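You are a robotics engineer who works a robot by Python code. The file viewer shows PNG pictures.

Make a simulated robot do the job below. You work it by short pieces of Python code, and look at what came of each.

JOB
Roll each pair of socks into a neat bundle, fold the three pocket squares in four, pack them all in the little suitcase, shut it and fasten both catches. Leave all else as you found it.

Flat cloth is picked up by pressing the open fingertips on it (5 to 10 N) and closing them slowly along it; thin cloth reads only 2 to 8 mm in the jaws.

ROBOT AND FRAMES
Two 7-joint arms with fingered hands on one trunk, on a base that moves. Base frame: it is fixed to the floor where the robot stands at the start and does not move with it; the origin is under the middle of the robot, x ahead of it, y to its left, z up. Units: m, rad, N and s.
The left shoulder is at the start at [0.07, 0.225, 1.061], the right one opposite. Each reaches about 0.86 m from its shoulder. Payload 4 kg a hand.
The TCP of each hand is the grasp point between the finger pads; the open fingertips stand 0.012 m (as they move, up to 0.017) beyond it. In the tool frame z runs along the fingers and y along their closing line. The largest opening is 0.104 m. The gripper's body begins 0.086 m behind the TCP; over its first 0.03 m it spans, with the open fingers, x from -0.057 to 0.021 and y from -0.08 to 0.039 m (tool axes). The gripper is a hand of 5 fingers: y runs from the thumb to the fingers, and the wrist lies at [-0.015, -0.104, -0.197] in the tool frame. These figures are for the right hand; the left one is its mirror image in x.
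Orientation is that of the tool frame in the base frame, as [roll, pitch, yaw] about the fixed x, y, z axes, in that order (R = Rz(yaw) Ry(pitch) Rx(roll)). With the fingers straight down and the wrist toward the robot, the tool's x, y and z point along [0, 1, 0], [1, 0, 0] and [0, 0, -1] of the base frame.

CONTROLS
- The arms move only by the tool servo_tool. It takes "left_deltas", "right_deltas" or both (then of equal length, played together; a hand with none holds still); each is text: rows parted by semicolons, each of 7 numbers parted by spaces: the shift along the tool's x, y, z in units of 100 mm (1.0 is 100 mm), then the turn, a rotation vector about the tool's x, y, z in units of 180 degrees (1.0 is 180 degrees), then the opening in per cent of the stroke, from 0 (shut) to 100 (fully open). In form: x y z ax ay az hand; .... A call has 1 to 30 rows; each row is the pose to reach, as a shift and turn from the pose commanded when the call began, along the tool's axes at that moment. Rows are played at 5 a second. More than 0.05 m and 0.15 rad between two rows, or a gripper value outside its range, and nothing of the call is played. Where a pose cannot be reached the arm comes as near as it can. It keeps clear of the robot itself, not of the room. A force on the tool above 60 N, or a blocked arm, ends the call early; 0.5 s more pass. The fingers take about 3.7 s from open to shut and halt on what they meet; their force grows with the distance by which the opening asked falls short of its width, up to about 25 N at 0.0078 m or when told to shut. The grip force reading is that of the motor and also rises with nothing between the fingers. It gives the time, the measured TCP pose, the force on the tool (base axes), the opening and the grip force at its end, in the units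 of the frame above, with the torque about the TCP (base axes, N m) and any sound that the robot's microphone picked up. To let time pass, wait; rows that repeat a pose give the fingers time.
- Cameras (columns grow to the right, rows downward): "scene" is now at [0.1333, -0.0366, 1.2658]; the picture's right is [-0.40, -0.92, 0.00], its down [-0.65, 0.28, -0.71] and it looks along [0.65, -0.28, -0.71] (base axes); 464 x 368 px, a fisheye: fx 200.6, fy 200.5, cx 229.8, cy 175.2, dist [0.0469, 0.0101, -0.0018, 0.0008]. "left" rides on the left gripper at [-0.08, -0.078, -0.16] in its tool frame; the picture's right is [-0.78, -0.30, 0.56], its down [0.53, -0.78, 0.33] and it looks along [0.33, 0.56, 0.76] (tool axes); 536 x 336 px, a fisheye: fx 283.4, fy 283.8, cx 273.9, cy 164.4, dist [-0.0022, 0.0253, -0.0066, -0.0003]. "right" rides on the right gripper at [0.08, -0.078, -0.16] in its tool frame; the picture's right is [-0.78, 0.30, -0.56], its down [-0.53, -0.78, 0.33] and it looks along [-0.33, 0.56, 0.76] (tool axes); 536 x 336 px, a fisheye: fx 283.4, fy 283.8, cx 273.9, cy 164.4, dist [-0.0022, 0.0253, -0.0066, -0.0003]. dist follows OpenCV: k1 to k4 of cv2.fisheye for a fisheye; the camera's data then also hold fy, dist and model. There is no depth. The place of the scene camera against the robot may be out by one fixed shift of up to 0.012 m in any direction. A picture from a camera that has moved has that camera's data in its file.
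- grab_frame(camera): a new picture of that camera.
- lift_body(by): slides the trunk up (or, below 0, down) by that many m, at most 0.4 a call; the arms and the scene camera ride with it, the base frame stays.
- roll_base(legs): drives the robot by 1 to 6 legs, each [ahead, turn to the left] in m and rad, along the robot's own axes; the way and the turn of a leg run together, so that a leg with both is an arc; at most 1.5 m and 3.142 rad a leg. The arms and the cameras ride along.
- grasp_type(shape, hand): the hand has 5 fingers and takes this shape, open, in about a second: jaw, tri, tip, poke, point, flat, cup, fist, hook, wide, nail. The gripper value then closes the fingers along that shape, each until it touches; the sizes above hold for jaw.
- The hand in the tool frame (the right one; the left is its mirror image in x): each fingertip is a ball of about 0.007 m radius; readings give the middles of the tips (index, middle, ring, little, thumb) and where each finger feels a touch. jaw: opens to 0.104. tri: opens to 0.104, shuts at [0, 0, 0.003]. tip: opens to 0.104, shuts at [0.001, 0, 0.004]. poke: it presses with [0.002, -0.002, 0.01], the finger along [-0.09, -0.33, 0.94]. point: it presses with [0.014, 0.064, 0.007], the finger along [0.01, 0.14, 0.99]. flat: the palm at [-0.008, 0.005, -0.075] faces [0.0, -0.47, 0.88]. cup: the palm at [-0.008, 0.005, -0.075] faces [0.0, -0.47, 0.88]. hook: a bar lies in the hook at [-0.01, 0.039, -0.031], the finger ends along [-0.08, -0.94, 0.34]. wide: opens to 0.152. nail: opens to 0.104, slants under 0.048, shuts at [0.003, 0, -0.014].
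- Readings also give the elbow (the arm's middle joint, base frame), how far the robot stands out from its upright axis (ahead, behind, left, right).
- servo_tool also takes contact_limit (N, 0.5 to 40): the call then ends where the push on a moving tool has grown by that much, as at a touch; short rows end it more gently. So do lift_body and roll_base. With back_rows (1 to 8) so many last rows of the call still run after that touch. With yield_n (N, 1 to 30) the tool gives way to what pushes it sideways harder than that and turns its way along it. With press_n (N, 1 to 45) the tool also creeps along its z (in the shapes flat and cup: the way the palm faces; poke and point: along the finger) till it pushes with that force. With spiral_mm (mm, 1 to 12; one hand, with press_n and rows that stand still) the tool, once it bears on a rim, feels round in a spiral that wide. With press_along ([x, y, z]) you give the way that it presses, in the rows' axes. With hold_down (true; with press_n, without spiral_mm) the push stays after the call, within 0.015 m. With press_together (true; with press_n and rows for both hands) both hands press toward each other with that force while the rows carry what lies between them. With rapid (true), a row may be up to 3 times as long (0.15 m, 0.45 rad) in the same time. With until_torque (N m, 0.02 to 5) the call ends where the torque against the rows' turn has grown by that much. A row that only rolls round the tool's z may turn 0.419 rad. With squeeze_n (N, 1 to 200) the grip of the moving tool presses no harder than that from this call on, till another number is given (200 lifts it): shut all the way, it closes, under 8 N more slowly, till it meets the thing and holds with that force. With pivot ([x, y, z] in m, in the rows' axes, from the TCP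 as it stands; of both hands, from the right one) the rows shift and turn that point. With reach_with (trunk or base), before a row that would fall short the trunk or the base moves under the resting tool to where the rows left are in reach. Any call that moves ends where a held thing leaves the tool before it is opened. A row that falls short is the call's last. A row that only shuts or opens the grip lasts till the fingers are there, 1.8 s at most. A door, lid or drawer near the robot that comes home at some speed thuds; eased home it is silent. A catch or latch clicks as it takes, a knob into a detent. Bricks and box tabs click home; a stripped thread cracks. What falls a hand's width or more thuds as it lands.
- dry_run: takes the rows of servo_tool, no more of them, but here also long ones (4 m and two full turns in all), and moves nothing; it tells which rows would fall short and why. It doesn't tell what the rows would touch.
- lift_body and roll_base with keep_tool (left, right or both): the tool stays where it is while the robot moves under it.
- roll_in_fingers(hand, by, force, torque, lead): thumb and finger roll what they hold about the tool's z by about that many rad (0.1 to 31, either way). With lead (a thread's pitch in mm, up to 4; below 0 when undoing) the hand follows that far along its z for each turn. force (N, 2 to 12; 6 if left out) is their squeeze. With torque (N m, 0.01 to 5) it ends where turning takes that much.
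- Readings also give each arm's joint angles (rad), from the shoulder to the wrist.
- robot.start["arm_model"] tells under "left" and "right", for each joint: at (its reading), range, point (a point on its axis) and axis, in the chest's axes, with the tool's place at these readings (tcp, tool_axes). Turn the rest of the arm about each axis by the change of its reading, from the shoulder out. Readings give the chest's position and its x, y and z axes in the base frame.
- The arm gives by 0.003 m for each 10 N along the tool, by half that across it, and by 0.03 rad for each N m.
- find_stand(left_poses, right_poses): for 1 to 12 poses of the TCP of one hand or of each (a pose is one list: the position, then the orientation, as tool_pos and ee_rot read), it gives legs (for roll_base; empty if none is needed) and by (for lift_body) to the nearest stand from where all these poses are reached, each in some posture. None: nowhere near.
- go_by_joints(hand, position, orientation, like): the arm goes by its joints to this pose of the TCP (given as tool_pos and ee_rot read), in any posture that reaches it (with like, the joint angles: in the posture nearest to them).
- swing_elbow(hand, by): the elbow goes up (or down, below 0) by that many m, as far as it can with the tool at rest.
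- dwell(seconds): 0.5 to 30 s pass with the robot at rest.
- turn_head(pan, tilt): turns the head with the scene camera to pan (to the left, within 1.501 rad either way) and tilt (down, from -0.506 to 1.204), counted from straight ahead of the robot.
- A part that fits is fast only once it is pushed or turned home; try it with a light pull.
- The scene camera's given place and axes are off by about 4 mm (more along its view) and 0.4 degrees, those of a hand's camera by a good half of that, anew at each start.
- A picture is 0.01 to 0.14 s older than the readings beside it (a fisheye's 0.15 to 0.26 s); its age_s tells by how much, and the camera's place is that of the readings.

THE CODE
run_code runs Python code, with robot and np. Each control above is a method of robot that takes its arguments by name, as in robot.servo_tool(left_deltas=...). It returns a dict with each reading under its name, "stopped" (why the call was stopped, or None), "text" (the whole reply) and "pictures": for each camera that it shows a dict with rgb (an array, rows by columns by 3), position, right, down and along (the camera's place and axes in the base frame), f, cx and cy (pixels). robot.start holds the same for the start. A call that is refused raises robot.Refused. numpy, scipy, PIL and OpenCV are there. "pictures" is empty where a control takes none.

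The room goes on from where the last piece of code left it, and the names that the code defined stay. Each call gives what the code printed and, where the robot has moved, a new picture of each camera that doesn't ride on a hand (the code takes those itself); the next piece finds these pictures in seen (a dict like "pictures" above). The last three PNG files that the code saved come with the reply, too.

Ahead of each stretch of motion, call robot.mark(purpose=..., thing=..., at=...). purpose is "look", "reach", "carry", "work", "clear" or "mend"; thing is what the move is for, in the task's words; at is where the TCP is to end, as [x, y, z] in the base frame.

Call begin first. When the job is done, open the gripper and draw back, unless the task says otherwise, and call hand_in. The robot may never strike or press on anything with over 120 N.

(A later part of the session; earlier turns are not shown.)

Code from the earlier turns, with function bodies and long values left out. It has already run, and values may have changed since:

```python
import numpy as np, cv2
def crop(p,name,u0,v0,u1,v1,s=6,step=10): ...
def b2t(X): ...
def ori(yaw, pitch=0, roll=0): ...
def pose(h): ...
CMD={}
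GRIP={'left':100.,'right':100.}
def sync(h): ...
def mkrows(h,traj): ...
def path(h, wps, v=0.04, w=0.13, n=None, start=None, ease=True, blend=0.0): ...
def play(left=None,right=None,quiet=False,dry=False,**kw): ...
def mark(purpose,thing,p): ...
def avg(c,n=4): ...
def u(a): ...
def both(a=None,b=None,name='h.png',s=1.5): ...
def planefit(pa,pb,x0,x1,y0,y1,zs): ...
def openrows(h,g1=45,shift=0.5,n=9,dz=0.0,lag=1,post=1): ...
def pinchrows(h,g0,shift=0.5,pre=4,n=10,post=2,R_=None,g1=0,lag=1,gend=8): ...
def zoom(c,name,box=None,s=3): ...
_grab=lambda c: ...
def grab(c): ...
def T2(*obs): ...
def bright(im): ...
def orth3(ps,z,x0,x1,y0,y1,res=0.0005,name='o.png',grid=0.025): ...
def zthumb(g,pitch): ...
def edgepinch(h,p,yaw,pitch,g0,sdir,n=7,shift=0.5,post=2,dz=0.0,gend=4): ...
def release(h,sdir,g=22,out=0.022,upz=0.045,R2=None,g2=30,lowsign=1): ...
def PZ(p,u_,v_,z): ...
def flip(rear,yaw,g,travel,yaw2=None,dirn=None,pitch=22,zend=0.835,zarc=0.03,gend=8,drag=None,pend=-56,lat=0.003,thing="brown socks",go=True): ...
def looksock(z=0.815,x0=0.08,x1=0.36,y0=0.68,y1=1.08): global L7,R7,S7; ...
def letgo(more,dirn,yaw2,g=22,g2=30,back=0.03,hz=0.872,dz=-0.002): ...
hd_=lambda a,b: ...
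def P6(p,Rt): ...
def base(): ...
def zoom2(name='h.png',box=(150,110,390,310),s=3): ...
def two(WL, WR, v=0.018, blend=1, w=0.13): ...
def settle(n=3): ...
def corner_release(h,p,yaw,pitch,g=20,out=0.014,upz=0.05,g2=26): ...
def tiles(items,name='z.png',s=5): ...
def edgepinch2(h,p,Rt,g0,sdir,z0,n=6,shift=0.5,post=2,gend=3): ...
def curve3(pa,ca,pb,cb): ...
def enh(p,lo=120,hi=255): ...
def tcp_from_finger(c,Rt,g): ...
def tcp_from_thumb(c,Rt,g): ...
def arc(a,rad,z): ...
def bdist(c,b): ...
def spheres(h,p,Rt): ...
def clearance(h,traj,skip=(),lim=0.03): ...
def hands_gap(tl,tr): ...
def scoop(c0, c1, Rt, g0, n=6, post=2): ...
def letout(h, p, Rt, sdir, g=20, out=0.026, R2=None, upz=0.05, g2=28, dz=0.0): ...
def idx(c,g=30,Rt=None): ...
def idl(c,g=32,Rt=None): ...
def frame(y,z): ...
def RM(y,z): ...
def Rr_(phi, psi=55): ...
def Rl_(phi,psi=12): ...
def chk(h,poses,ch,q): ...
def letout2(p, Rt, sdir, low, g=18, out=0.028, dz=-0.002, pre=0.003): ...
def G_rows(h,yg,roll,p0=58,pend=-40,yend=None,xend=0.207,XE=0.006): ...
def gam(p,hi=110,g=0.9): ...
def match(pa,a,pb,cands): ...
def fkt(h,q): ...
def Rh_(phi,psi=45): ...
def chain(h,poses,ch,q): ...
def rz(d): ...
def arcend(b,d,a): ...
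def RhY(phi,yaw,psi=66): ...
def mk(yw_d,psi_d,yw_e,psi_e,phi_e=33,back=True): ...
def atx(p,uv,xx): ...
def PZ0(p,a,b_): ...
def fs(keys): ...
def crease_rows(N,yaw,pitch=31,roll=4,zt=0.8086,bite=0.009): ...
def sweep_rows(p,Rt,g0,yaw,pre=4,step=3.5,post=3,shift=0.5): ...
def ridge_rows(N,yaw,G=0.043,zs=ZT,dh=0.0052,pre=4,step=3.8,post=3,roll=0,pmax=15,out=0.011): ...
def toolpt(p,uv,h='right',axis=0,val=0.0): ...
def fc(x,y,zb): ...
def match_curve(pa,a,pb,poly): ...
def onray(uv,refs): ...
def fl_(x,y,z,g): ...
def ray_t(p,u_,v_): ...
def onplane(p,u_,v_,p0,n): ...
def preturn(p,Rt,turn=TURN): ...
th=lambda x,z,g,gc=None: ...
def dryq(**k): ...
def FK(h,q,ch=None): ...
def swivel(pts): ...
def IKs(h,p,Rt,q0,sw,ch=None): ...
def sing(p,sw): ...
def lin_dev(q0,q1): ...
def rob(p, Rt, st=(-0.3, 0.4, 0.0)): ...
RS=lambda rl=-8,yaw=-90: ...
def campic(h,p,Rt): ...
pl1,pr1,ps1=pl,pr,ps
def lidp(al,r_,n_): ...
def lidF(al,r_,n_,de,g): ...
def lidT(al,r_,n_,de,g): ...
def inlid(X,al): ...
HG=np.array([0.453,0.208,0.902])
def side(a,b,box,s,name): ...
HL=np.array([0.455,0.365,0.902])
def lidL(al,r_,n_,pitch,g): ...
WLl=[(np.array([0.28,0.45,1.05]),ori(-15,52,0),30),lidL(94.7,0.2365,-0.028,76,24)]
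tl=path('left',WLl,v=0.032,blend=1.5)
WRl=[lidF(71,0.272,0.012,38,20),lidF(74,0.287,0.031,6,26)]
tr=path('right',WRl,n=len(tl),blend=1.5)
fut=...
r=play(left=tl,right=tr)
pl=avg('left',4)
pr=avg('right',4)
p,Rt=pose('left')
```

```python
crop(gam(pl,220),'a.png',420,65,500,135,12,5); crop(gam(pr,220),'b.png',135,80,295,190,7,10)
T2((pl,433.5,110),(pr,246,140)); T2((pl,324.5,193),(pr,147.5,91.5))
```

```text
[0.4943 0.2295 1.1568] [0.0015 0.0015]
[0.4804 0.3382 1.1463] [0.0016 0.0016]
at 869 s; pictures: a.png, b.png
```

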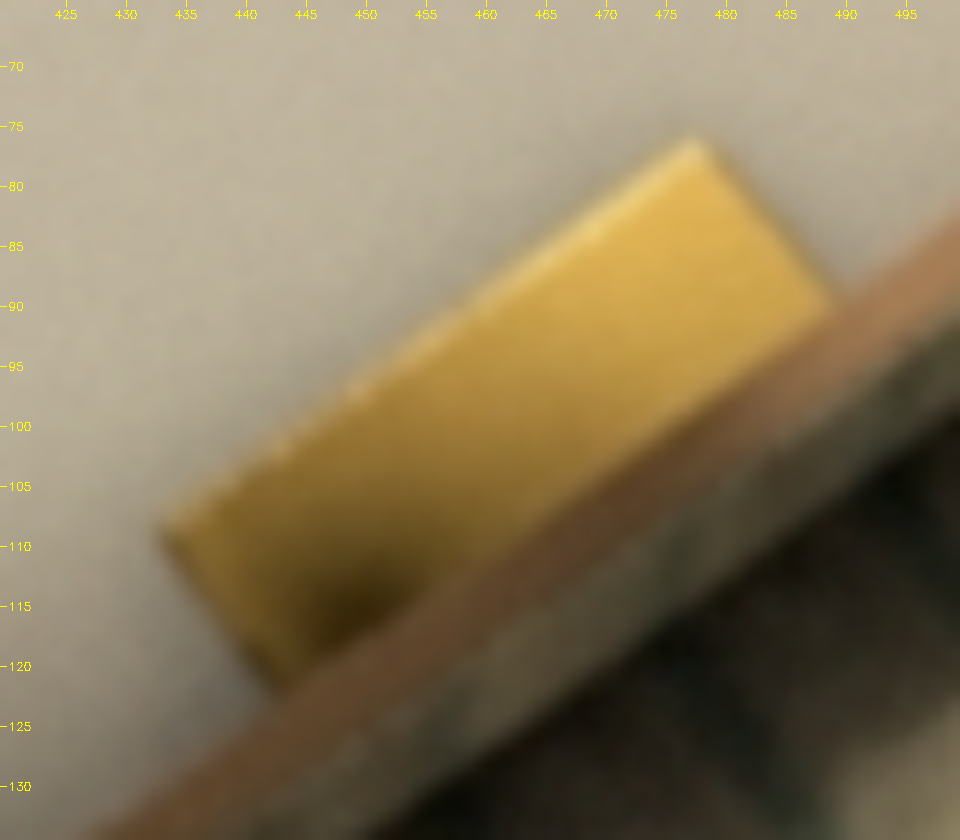

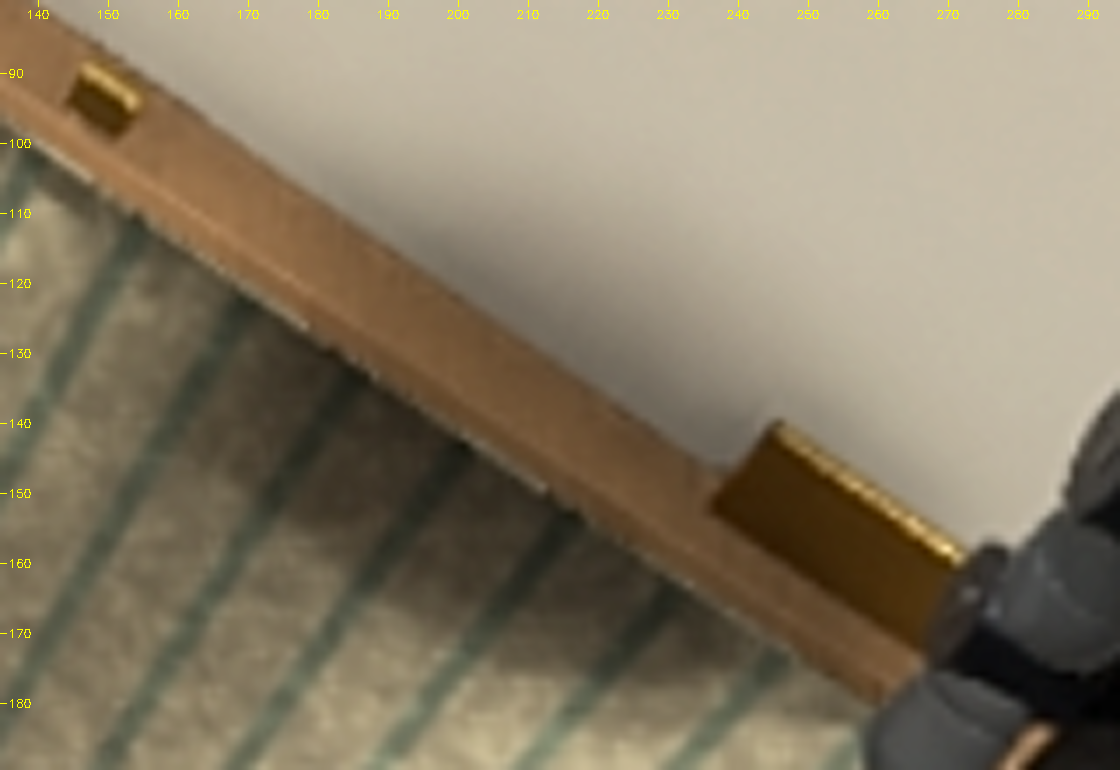

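```python
tl=[lidL(94.7,0.2365,n_,78,g) for n_,g in [(-0.018,24),(-0.007,22),(0.002,20),(0.007,18),(0.009,14),(0.009,8),(0.009,3),(0.009,0),(0.009,0),(0.009,0)]]
print(dryq(left=tl))
r=play(left=tl,squeeze_n=16)
pl=avg('left',3); pr=avg('right',3); both(pl,pr)
p,Rt=pose('left'); print((p+Rt.apply(np.array(r['left_fingertips']))).round(4)); tt=[x for x in (r.get('left_touch') or []) if x]
if tt: print((p+Rt.apply(np.array(tt))).round(4))
```

```text
every row is in reach
left t=871.9 [0.4797 0.3656 1.1373] [ 0.1 77.9 -0.3] F [ 1.6 -0.4  0.3] w 0.0072 gf 16.1 elb [0.09 0.64 1.07]
   left_touch [[-0.0056, 0.0022, 0.0034], [0.011, 0.0021, 0.0025], [0.0281, 0.0021, 0.0006], None, [0.0002, -0.0025, 0.0017]]
[[0.4845 0.3594 1.1432]
 [0.4838 0.3765 1.1444]
 [0.481  0.3942 1.1444]
 [0.4701 0.4091 1.1491]
 [0.4798 0.3651 1.1289]]
[[0.4835 0.36   1.1387]
 [0.4826 0.3766 1.1388]
 [0.4808 0.3937 1.1392]
 [0.4809 0.3658 1.1345]]
at 872 s; pictures: scene, h.png
```

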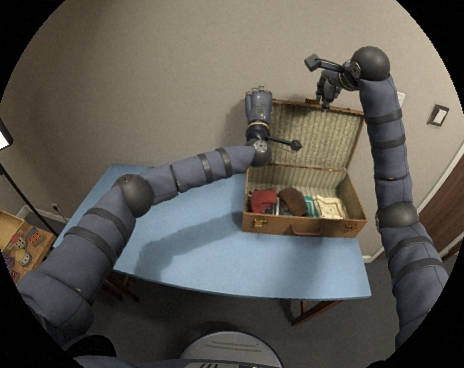

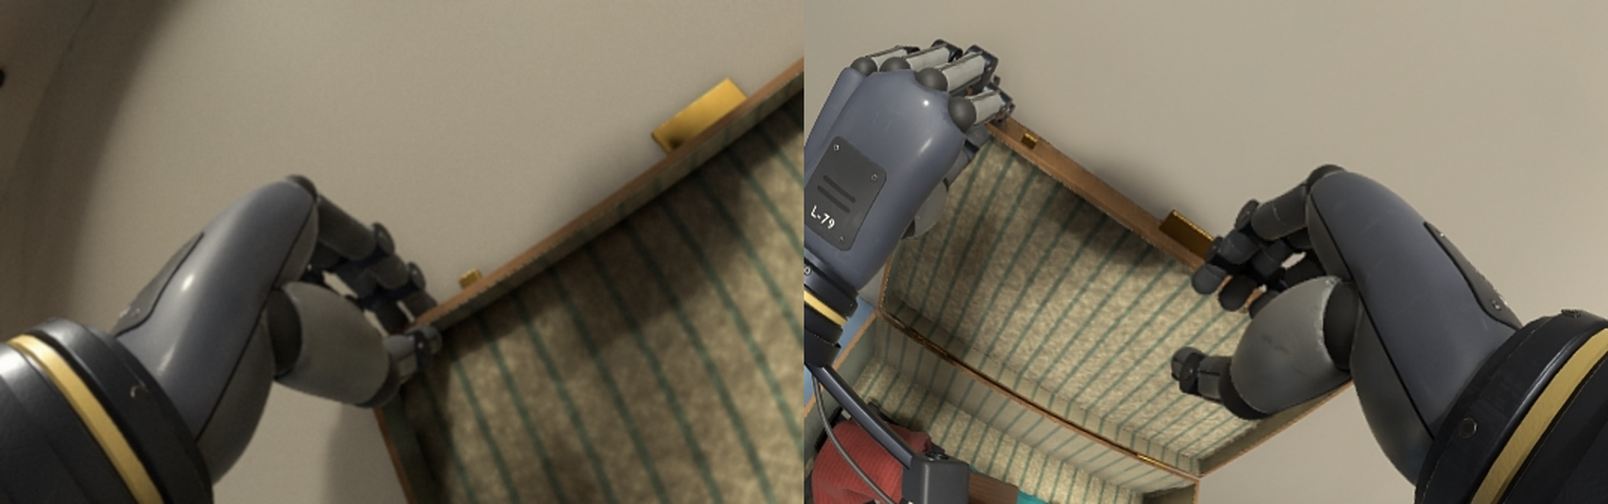

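```python
als=[94,92.3,90,87,84,81,78,75.5,74,74,74]
tl=[lidL(a,0.2365,0.009,78+(94.7-a)*0.9,0) for a in als]
t=dryq(left=tl); print(t); hands_gap(tl,[(CMD['right'][0],CMD['right'][1],26)]*len(tl))
if 'every row' in t:
    mark('work','suitcase lid',tl[-1][0])
    r=play(left=tl); print(r.get('left_mean force'))
    pl=avg('left',3); pr=avg('right',4); both(pl,pr); crop(gam(pr,200),'a.png',170,150,330,310,6,10)
    p,Rt=pose('left'); tt=[x for x in (r.get('left_touch') or []) if x]
    if tt: print(inlid(p+Rt.apply(np.array(tt))-[0.002,0,0],74))
```

```text
every row is in reach
gap (np.float64(0.084), 'cam', 'tcp', 0)
left t=874.2 [0.3948 0.3664 1.1314] [-179.1   83.2  179. ] F [3.5 2.  1.1] w 0.0074 gf 15.5 elb [0.08 0.66 1.04]
   left_touch [[-0.0058, 0.0029, 0.0029], [0.0106, 0.003, 0.0026], [0.028, 0.0023, 0.0004], None, [-0.0002, -0.0024, 0.0016]]
[3.98, 0.17, 1.11]
[[0.2395 0.0087 0.3606]
 [0.2397 0.0084 0.377 ]
 [0.2394 0.0061 0.3944]
 [0.2345 0.0065 0.3662]]
at 874 s; pictures: scene, h.png, a.png
```

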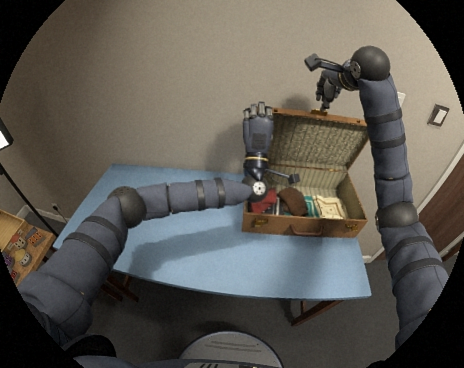

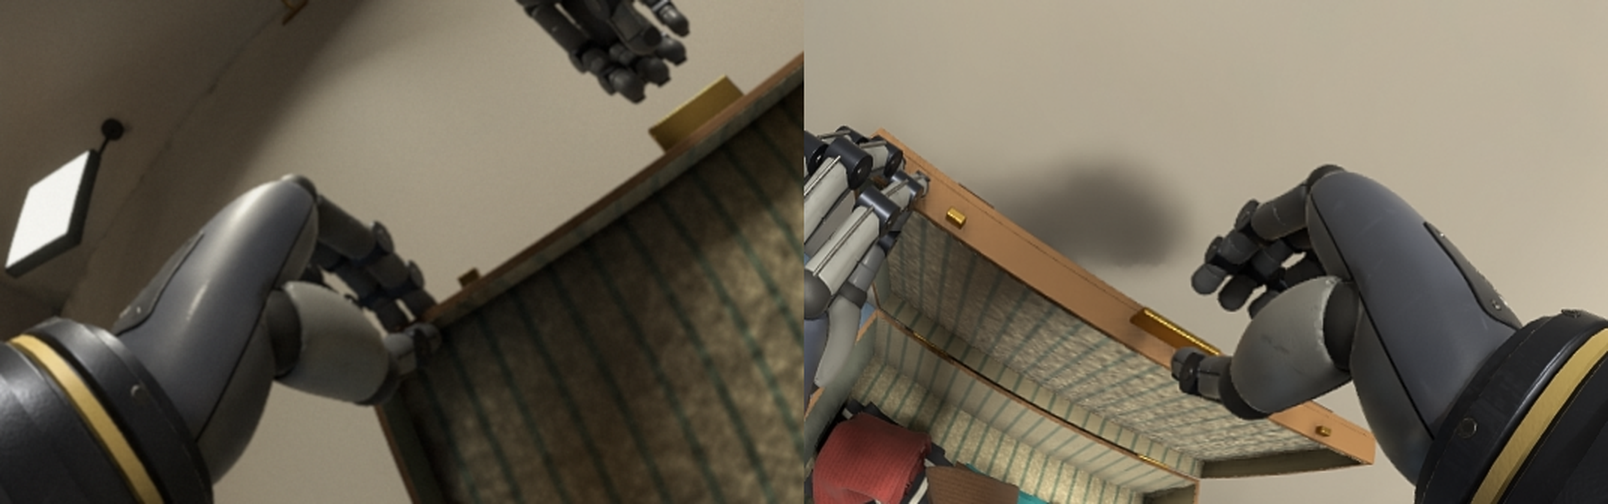

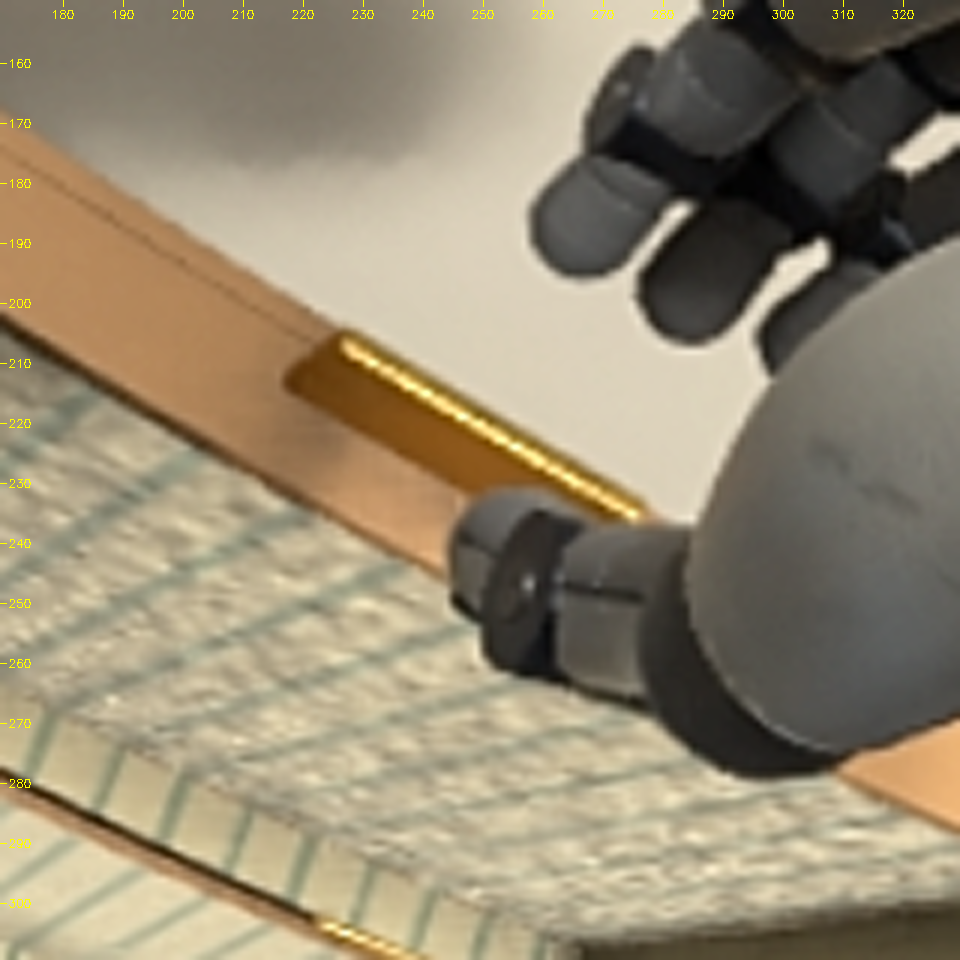

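```python
X=T2((pr,225.7,207),(pl,433.3,87.5)); print(inlid(np.array([X]),74))
a=np.radians(74); er=np.array([-np.cos(a),0,np.sin(a)])
for nm,(u_,v_) in dict(base=(216.8,213.3),rim=(200,220.5),outer=(200,187)).items(): print(nm,inlid(np.array([onplane(pr,u_,v_,HG+er*0.2405,er)]),74))
for nm,(u_,v_) in dict(topF=(225.7,207),topB=(227.5,204.3)).items(): print(nm,inlid(np.array([onplane(pr,u_,v_,HG+er*0.2565,er)]),74))
```

```text
[0.3999 0.2303 1.1544] [0.001 0.001]
[[0.2573 0.0185 0.2303]]
base [[0.2405 0.0184 0.2288]]
rim [[0.2405 0.0053 0.2393]]
outer [[0.2405 0.0311 0.2506]]
topF [[0.2565 0.0187 0.229 ]]
topB [[0.2565 0.0216 0.2285]]
at 874 s; pictures: none, as the robot has not moved
```

```python
def lidC(al,r_,n_,de,g):
    Rt=ori(0,90-al+de,0); return (lidp(al,r_,n_)-Rt.apply([0,0,0.0035]),Rt,g)
tr=[lidC(74,0.279,0.017,4,26),lidC(74,0.268,0.019,2,24),lidC(74,0.258,0.020,1,20),lidC(74,0.252,0.020,0,15),lidC(74,0.2503,0.020,0,12),lidC(74,0.2503,0.020,0,12)]
mark('reach','suitcase lid',tr[-1][0])
r=play(right=tr)
p,Rt=pose('right'); print(inlid(p+Rt.apply(np.array(r['right_fingertips'])),74))
pr=avg('right',3); crop(gam(pr,200),'a.png',170,130,330,290,6,10)
```

```text
right t=875.9 [0.4016 0.2087 1.1501] [ 0.2 15.9 -0.1] F [-3.5 -0.9  1.7] w 0.0135 gf 11.5 elb [0.08 0.08 1.07]
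   left_touch [[-0.0062, 0.0039, 0.0042], [0.011, 0.0027, 0.0036], [0.0276, 0.0035, 0.0013], None, [-0.0007, -0.0021, 0.0016]]
   right_touch [[0.0056, 0.003, 0.0022], None, None, None, [0.0011, -0.0008, 0.0018]]
[[0.2503 0.0277 0.2149]
 [0.2511 0.03   0.1972]
 [0.2528 0.03   0.1821]
 [0.2647 0.0326 0.1651]
 [0.2526 0.0116 0.2099]]
at 876 s; pictures: scene, a.png
```

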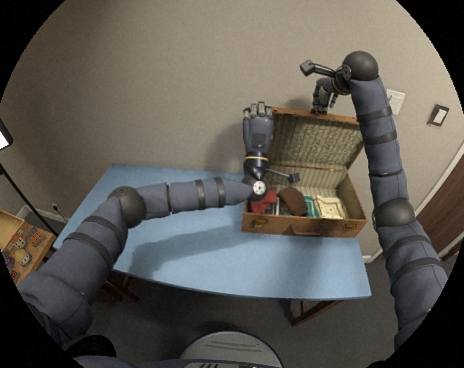

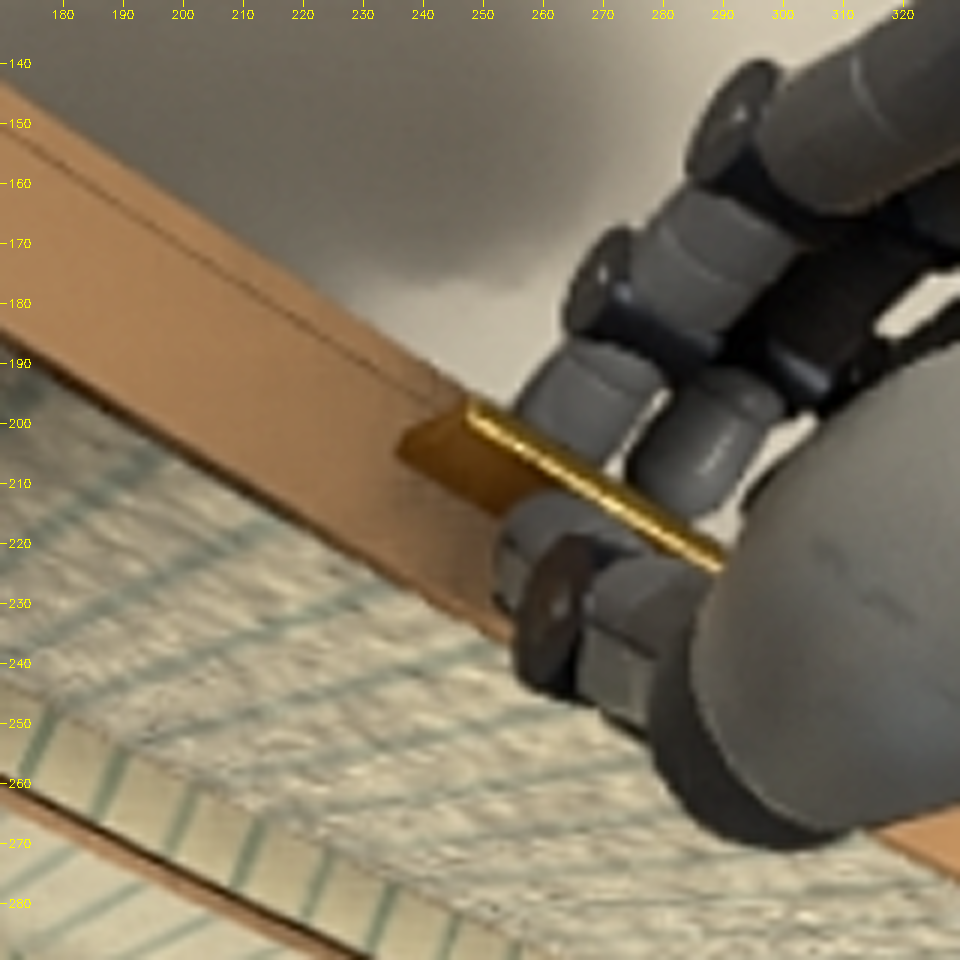

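```python
pL,RL=CMD['left'][0],CMD['left'][1]
RH=ori(-25,52,0); pH=tcp_from_thumb((0.115,0.395,0.858),RH,100); print(pH)
rel=[(pL,RL,12),(pL+RL.apply([0,0,-0.003]),RL,18),(pL+RL.apply([0,0,-0.014]),RL,23),(pL+RL.apply([0.003,0,-0.032]),RL,28)]
tl=rel+path('left',[(np.array([0.26,0.42,1.075]),ori(-12,72,0),55),(pH,RH,100)],v=0.032,blend=1.5,start=rel[-1])
print(len(tl),dryq(left=tl)); clearance('left',tl); hands_gap(tl,[(CMD['right'][0],CMD['right'][1],26)]*len(tl))
cl=[lidC(a,0.2503,0.020,0,12) for a in (70,60,50,40,30)]+[lidT(15,0.250,0.010,-14,20),lidT(0,0.250,0.008,-28,27)]
tr=path('right',cl,v=0.02); print(len(tr),dryq(right=tr)); hands_gap([tl[-1]]*len(tr),tr)
```

```text
[0.14633619 0.3803877  0.90712763]
16 every row is in reach
left clear {}
gap (np.float64(0.098), 'tcp', 'tcp', 0)
17 every row is in reach
gap (np.float64(0.066), 'cam', 'cam', 16)
at 876 s; pictures: scene
```

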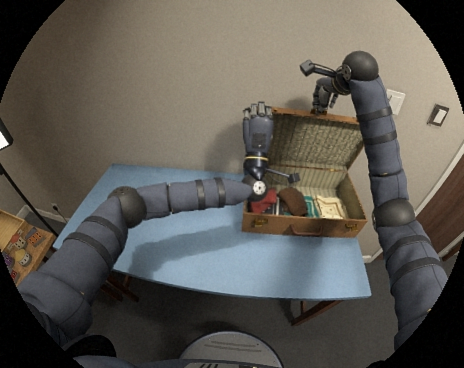

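```python
mark('reach','left catch',pH)
r=play(left=tl)
settle(); pl=avg('left',5); pr=avg('right',3); both(pl,pr); pl2=pl
p,Rt=pose('right'); print(inlid(p+Rt.apply(np.array(r['right_fingertips'])),74))
```

```text
STOPPED: stopped in row 7 (right hand): the held thing left the tool; the commanded pose is now the measured one
left t=879.1 [0.3057 0.3974 1.0981] [-10.1  83.    3.3] F [ 3.  -0.3  2. ] w 0.0448 gf 0.0 elb [0.05 0.74 1.03]
[[0.2505 0.0334 0.2145]
 [0.2492 0.0335 0.1975]
 [0.2524 0.034  0.1818]
 [0.2651 0.0363 0.1659]
 [0.2504 0.0061 0.2079]]
at 879 s; pictures: scene, h.png
```

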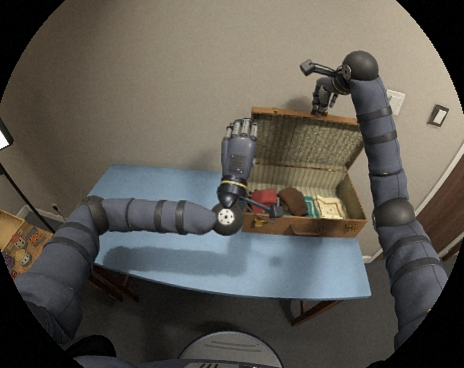

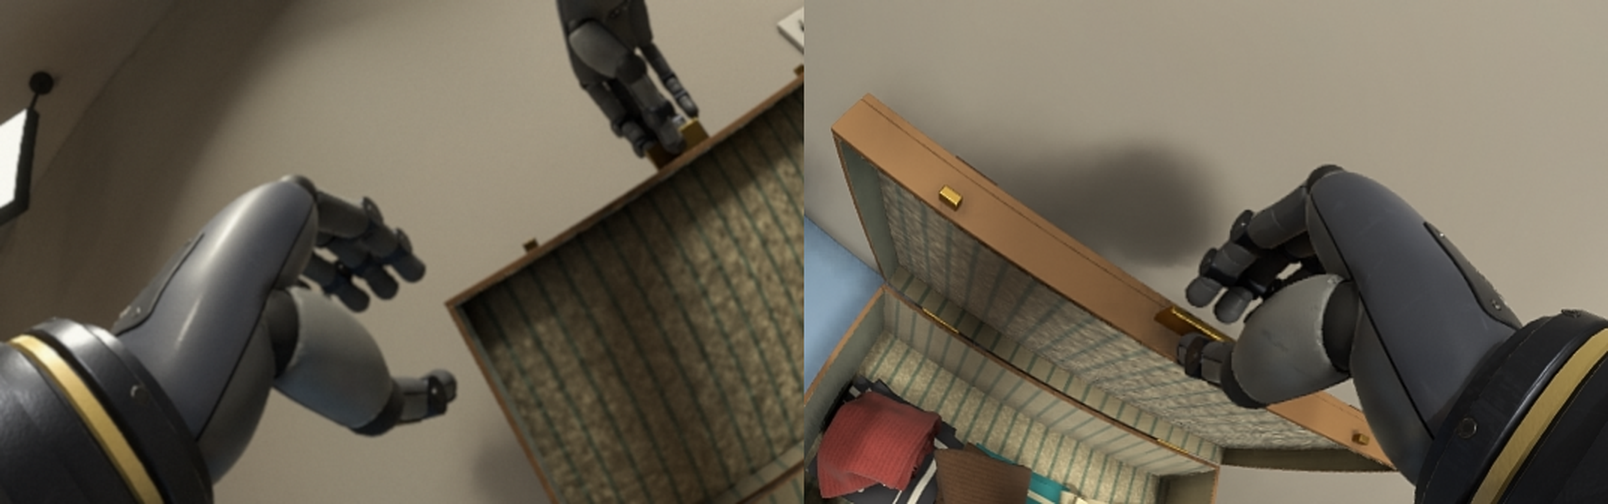

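```python
sync('left'); sync('right'); GRIP['right']=12
tl=path('left',[(np.array([0.24,0.42,1.055]),ori(-14,70,0),62),(pH,RH,100)],v=0.032,blend=1.5)
cl=[lidT(a,0.2498,0.0075,de,g) for a,de,g in [(72,0,12),(60,-1,12),(50,-2,12),(40,-4,13),(33,-6,14)]]
trr=path('right',cl,v=0.017,blend=1); hold=[(CMD['right'][0],CMD['right'][1],12)]*3
tr=hold+trr; tl+=[tl[-1]]*(len(tr)-len(tl))
t=dryq(left=tl,right=tr); print(len(tr),t); hands_gap(tl,tr)
if 'every row' in t:
    mark('work','suitcase lid',lidT(0,0.250,0.008,-28,27)[0])
    r=play(left=tl,right=tr)
    pl=avg('left',5); pr=avg('right',3); both(pl,pr); pl2=pl; crop(gam(pr,200),'a.png',170,130,330,290,6,10)
    p,Rt=pose('right'); print(inlid(p+Rt.apply(np.array(r['right_fingertips'])),33)); print(r.get('right_touch'))
```

```text
15 every row is in reach
gap (np.float64(0.12), 'knI', 'cam', 14)
left t=882.3 [0.1457 0.3804 0.9075] [-24.7  52.    0. ] F [ 2.2 -1.3  2.1] w 0.1037 gf 0.0 elb [-0.01  0.79  0.98]
right t=882.3 [0.2533 0.2088 1.0588] [ 0.4 50.9 -0.3] F [ 1.7 -1.7  1.7] w 0.0146 gf 0.2 elb [-0.09  0.    0.89]
   right_touch [None, None, None, None, [0.0024, -0.0153, 0.0085]]
[[0.2475 0.0363 0.2147]
 [0.2471 0.0364 0.1971]
 [0.25   0.0375 0.1823]
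 [0.2625 0.0399 0.1667]
 [0.2518 0.0066 0.2086]]
[None, None, None, None, [0.0024, -0.0153, 0.0085]]
at 882 s; pictures: scene, h.png, a.png
```

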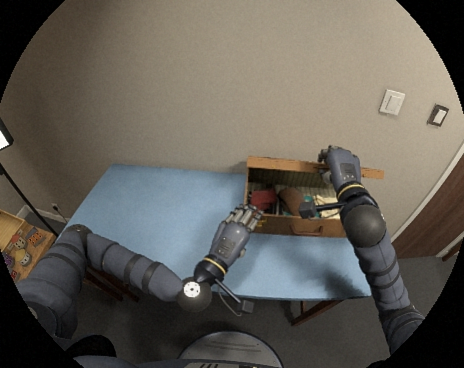

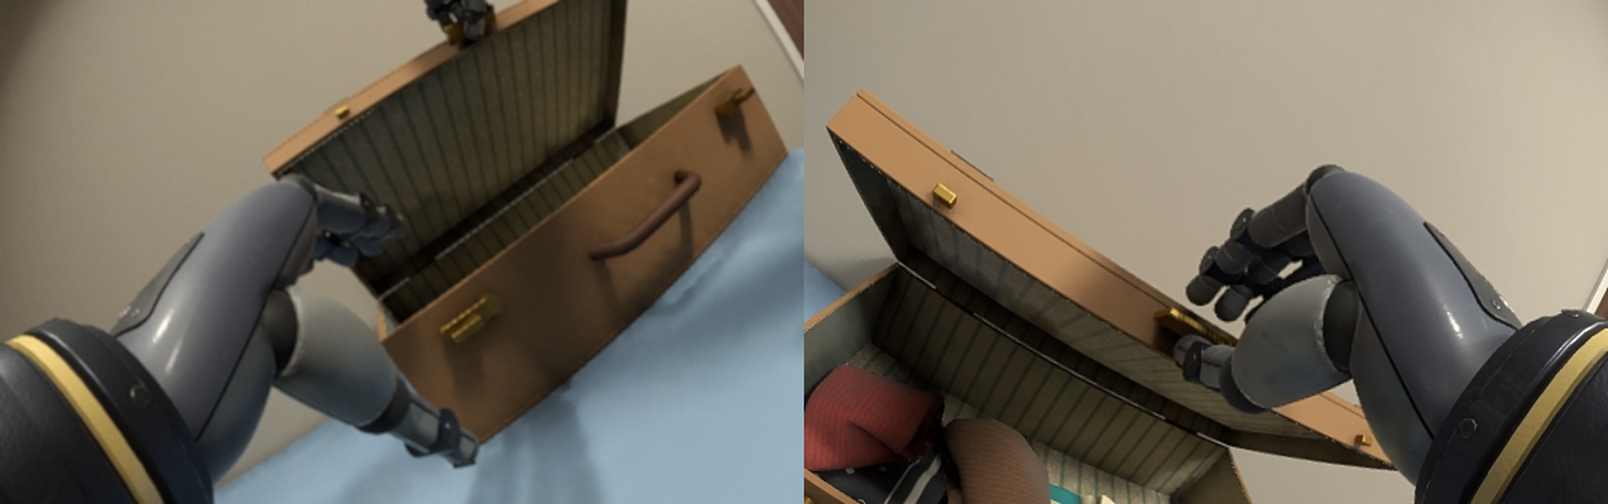

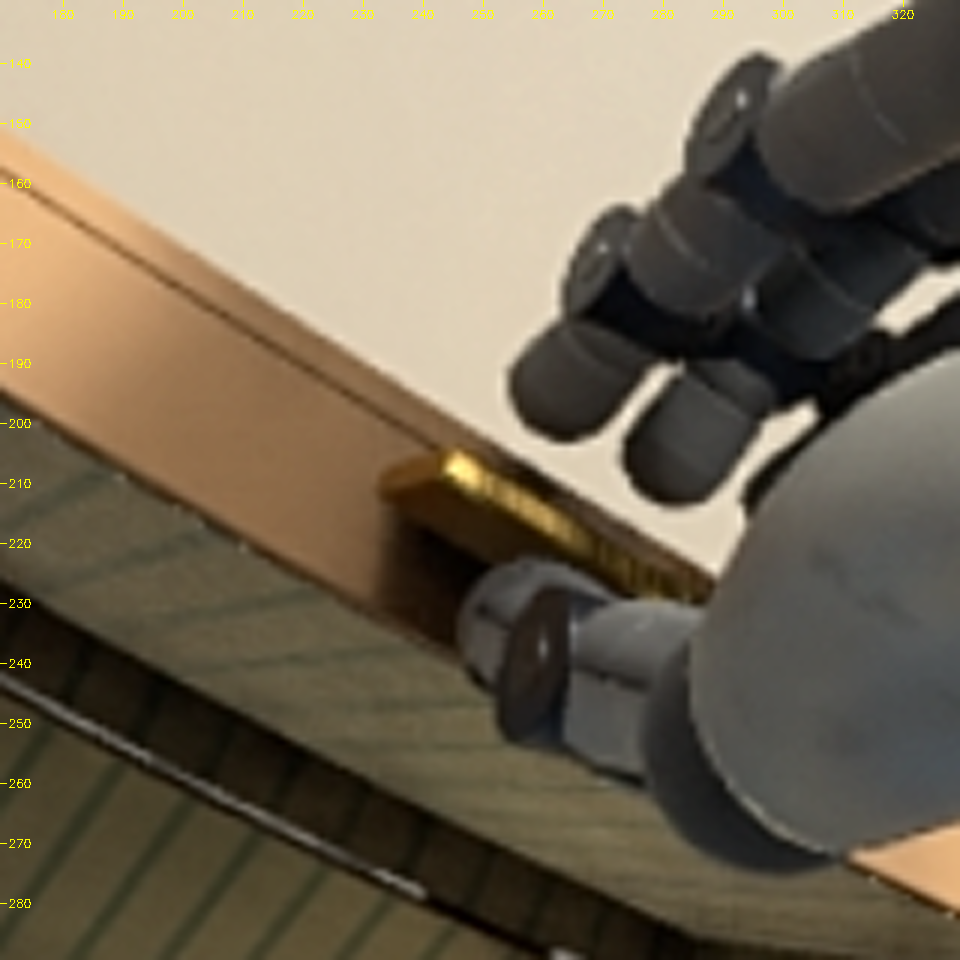

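```python
crop(gam(pl2,170),'a.png',285,188,345,238,16,5); crop(gam(pl2,170),'b.png',470,35,530,115,11,5); crop(gam(pl2,170),'c.png',380,105,480,185,10,10)
print(b2t(pl2['position']),b2t(pl1['position']))
```

```text
[-0.04566233  0.38066395  0.9448    ] [-0.00463986  0.48289759  1.0647    ]
at 882 s; pictures: a.png, b.png, c.png
```

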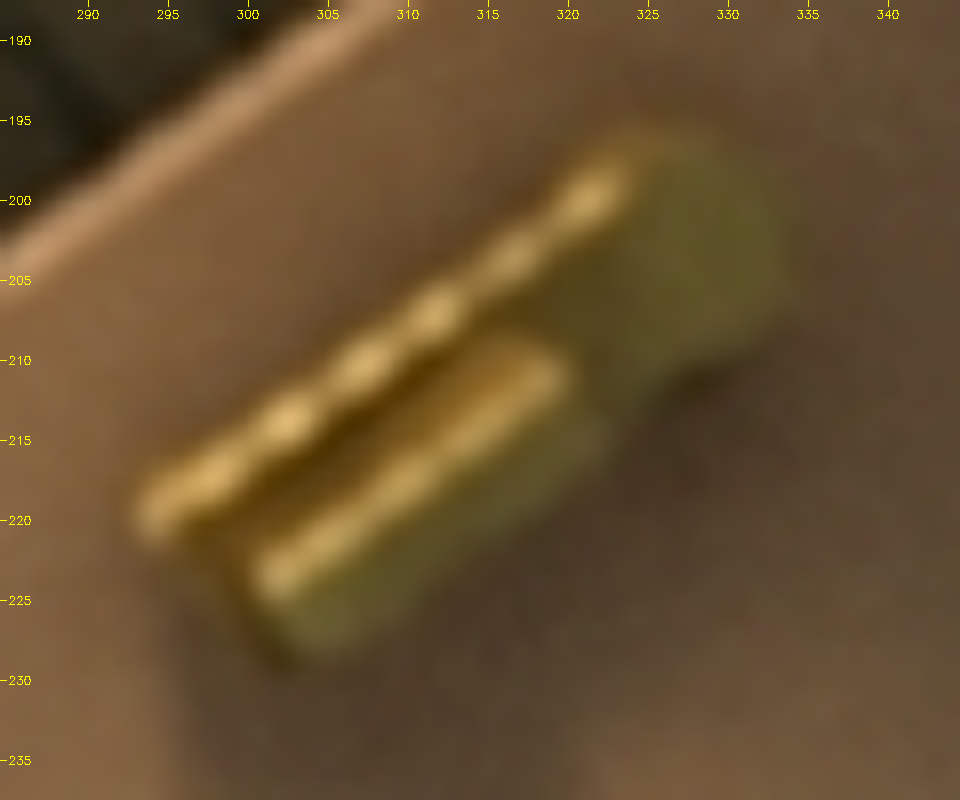

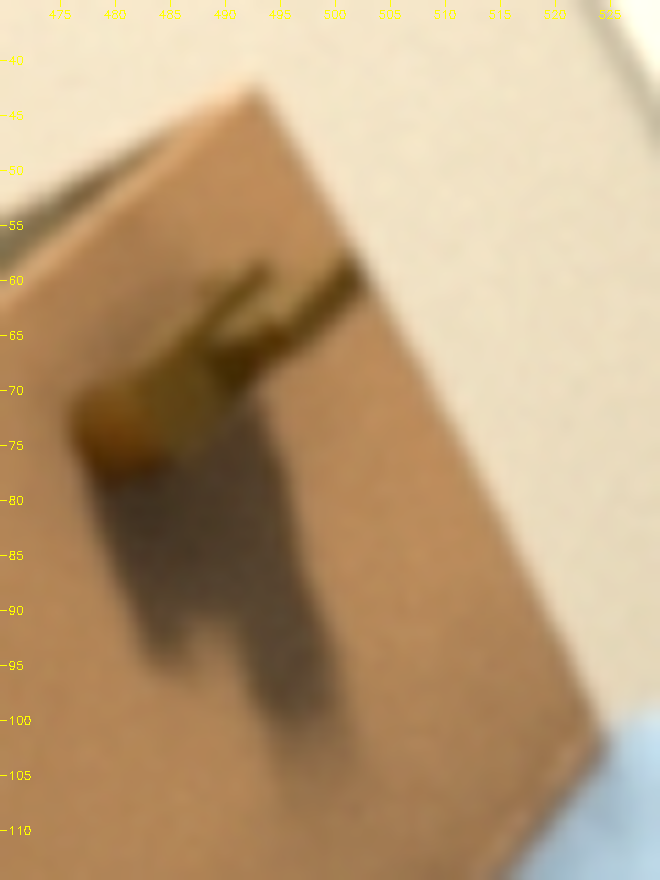

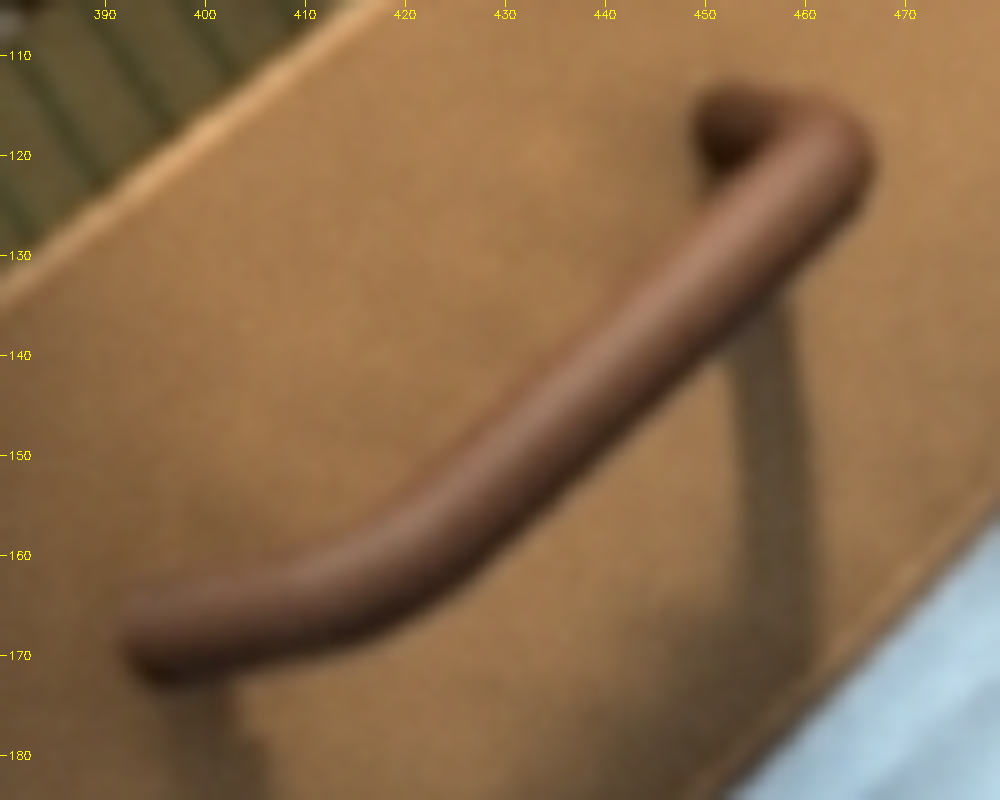

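```python
print('boss face'); T2((pl1,398.3,144),(pl2,328,203.3))
print('tab outer top, left/right'); T2((pl1,389.7,166.3),(pl2,301.3,224.3)); T2((pl1,399.8,152.7),(pl2,319.7,211))
print('arm end top'); T2((pl1,377.5,163),(pl2,294,220.5))
print('handle roots'); T2((pl1,432.5,108.3),(pl2,395.5,168.5)); T2((pl1,463,64.5),(pl2,452.3,117))
print('right bottom corner'); T2((pl1,501,45),(pl2,524.7,102.5))
for nm,(a,b) in dict(topR=(493,42.3),rimA=(300,195.2),rimB=(400,118.3),bossR=(486,70.5),tabR=(502,59.5)).items():
    print(nm,[onplane(pl2,a,b,(x_,0,0),np.array([1.,0,0])).round(4) for x_ in ((0.208,0.214) if nm[:3] in('top','rim') else (0.198,0.18))])
```

```text
boss face
[0.2034 0.338  0.8793] [0.0008 0.0008]
tab outer top, left/right
[0.1906 0.3696 0.8818] [0.0008 0.0008]
[0.1913 0.3501 0.8813] [0.0009 0.0009]
arm end top
[0.2046 0.3721 0.8851] [0.0005 0.0005]
handle roots
[0.2092 0.2597 0.8626] [0.0009 0.0009]
[0.2029 0.1664 0.865 ] [0.0018 0.0018]
right bottom corner
[0.2056 0.0157 0.8048] [0.0009 0.0009]
topR [array([0.208 , 0.0123, 0.9001]), array([0.214 , 0.0036, 0.8991])]
rimA [array([0.208 , 0.3538, 0.9005]), array([0.214 , 0.3531, 0.8995])]
rimB [array([0.208 , 0.2239, 0.9011]), array([0.214 , 0.2202, 0.9001])]
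bossR [array([0.198 , 0.0747, 0.8806]), array([0.18  , 0.0973, 0.8853])]
tabR [array([0.198 , 0.0293, 0.8763]), array([0.18  , 0.0552, 0.8813])]
at 882 s; pictures: none, as the robot has not moved
```

```python
def lidT2(al,r_,n_,de,g,yaw):
    Rt=ori(yaw,90-al+de,0); return (tcp_from_thumb(lidp(al,r_,n_),Rt,g),Rt,g)
tr=[lidT2(*x) for x in [(31,0.2503,0.0075,-7,17,1),(27,0.2506,0.0075,-10,21,2.5),(22.5,0.251,0.0075,-13,24,4),(18,0.251,0.0075,-16,26,5.5),(13.5,0.2513,0.0075,-19,27,7),(9.5,0.2515,0.0075,-22,28,8.5),(6.2,0.2515,0.0075,-24.5,29,10),(3.8,0.2515,0.0075,-26,29,11),(2.0,0.2515,0.0075,-27,29,12),(0.6,0.2515,0.0075,-28,29,12),(0,0.2515,0.0055,-28,29,12),(0,0.2515,0.002,-28,29,12),(0,0.253,-0.001,-28,29,12)]]
t=dryq(right=tr); print(t); hands_gap([(CMD['left'][0],CMD['left'][1],100)]*len(tr),tr)
if 'every row' in t:
    r=play(right=tr); print([l for l in r['text'].split('\n') if 'sound' in l or 'heard' in l or 'micro' in l])
    pl=avg('left',5); pr=avg('right',4); both(pl,pr)
    p,Rt=pose('right'); print((p+Rt.apply(np.array(r['right_fingertips']))).round(4)); print(r.get('right_touch'))
```

```text
every row is in reach
gap (np.float64(0.088), 'cam', 'cam', 7)
right t=885.4 [0.2075 0.2098 0.923 ] [12.5 62.  -0.7] F [ 3.2 -3.   3.7] w 0.0283 gf 0.0 elb [-0.28  0.02  0.85]
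[]
[[0.2198 0.2185 0.941 ]
 [0.2234 0.2018 0.9403]
 [0.2248 0.1855 0.9435]
 [0.2172 0.168  0.9495]
 [0.201  0.2079 0.9034]]
None
at 885 s; pictures: scene, h.png
```

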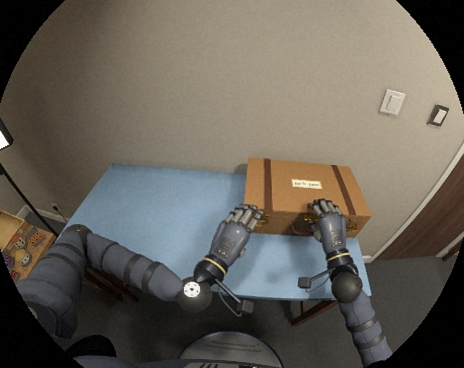

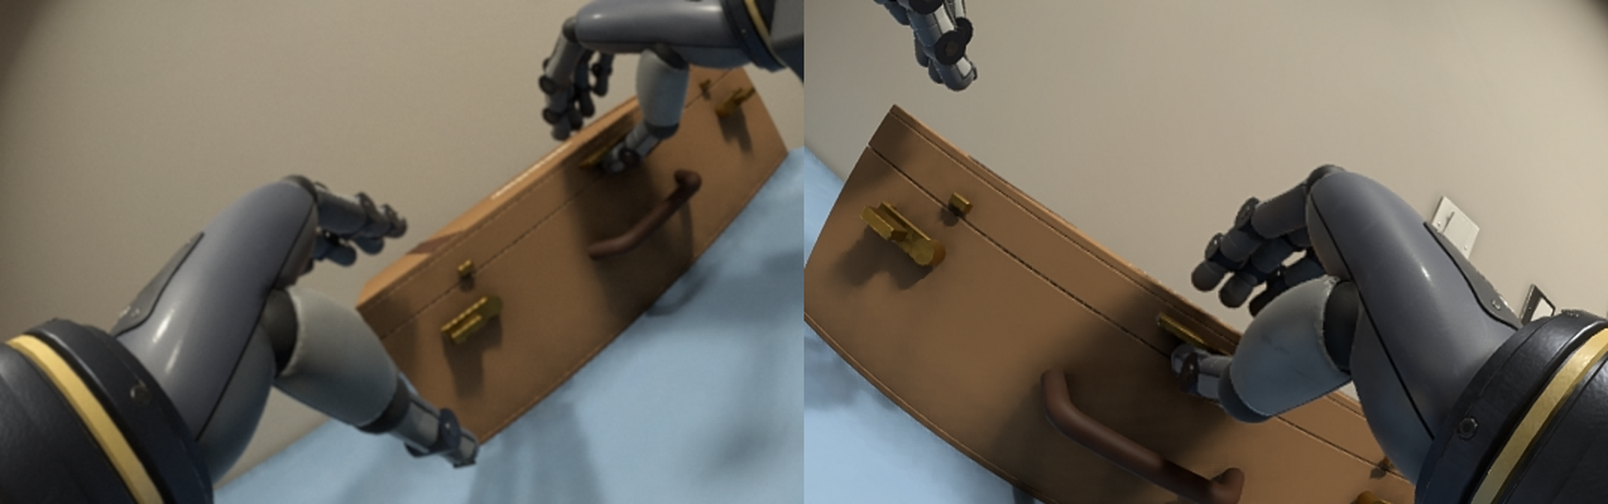

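```python
pl3,pr3=pl,pr
crop(gam(pl,150),'a.png',285,165,345,238,13,5); crop(gam(pr,150),'b.png',30,118,125,188,11,5)
```

```text
at 885 s; pictures: a.png, b.png
```

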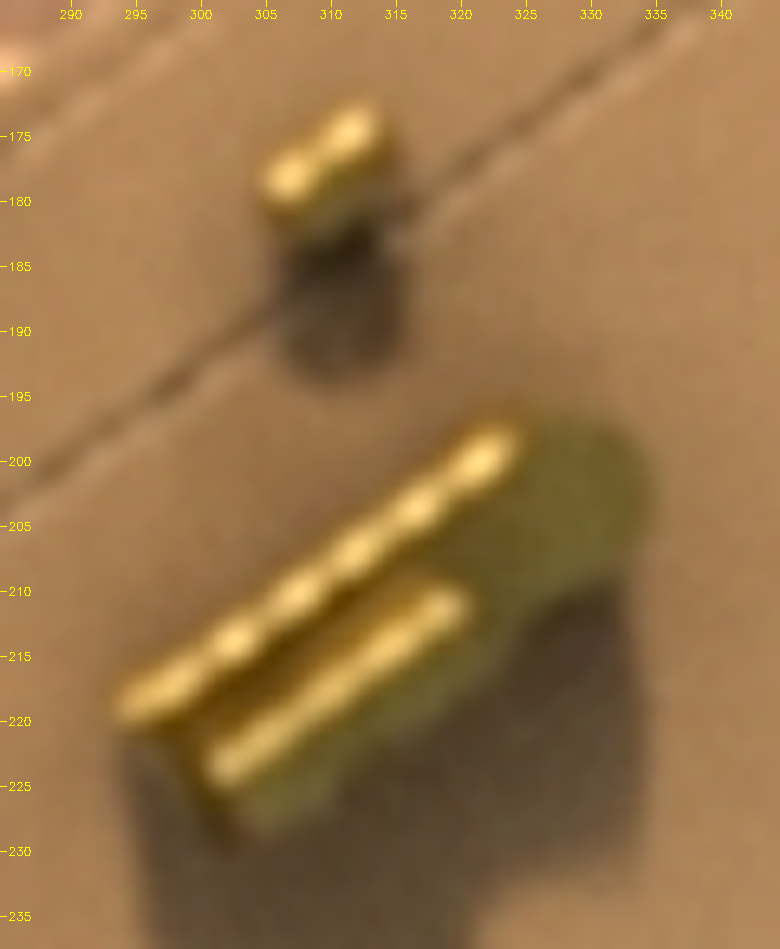

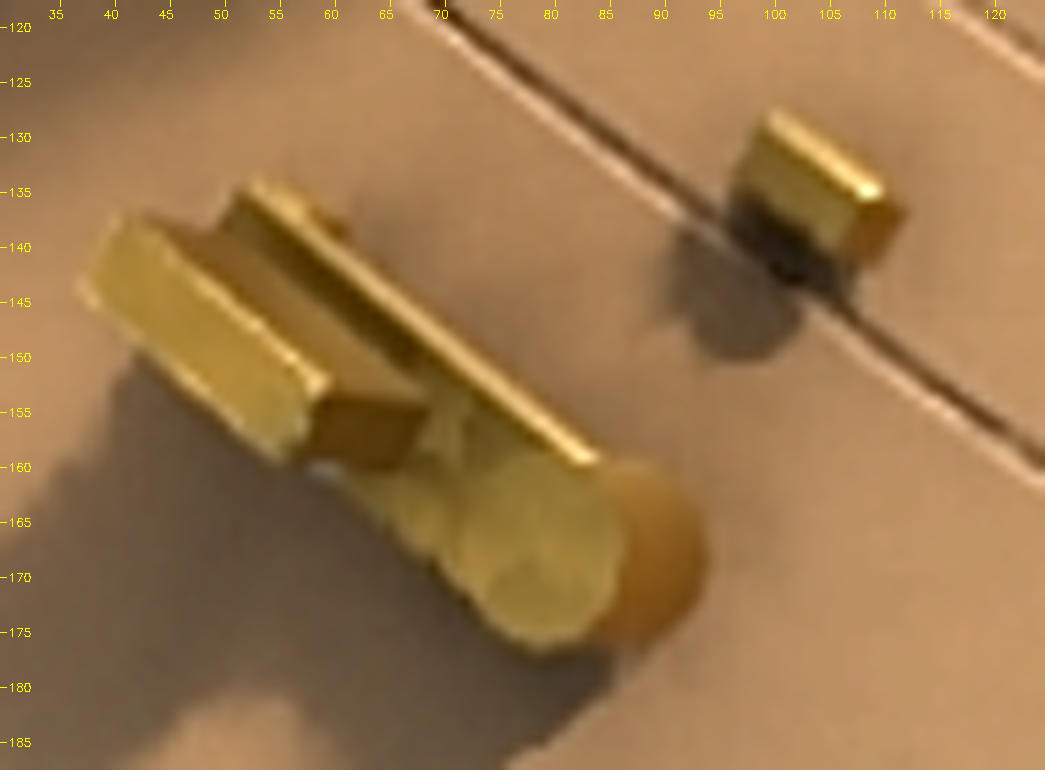

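```python
print('boss'); B3=T2((pl,328,203.3),(pr,78.7,167.7))
print('tab top L,R'); T2((pl,301.3,224.3),(pr,41.3,137.3)); T2((pl,319.7,211),(pr,59.3,153))
print('tab bottom R'); T2((pl,323,216),(pr,55,160))
print('arm end top'); T2((pl,294.5,219.5),(pr,52.3,134))
print('stud top L,R'); T2((pl,305.5,179.5),(pr,99.3,128.3)); T2((pl,313.3,174),(pr,109,135.5))
print('lid corner'); T2((pl,238,203.5),(pr,59.5,70))
for nm,(a,b) in dict(bossroot=(86.5,167.7),seam=(120,156.5)).items(): print(nm,[onplane(pr,a,b,(x_,0,0),np.array([1.,0,0])).round(4) for x_ in (0.210,0.214,0.218)])
crop(gam(pr,150),'a.png',340,270,440,336,10,5)
```

```text
boss
[0.201  0.338  0.8798] [0.0005 0.0005]
tab top L,R
[0.1879 0.3693 0.8826] [0.0003 0.0003]
[0.1878 0.35   0.8825] [0.0002 0.0002]
tab bottom R
[0.1874 0.3502 0.8772] [0.0003 0.0003]
arm end top
[0.2011 0.3711 0.8863] [0.0003 0.0003]
stud top L,R
[0.2056 0.342  0.9094] [0.0001 0.0001]
[0.2067 0.333  0.9092] [0. 0.]
lid corner
[0.2097 0.4041 0.9262] [0.0007 0.0007]
bossroot [array([0.21  , 0.3368, 0.8805]), array([0.214 , 0.3386, 0.8795]), array([0.218 , 0.3403, 0.8785])]
seam [array([0.21  , 0.3187, 0.9015]), array([0.214 , 0.3201, 0.9009]), array([0.218 , 0.3215, 0.9004])]
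at 885 s; pictures: a.png
```

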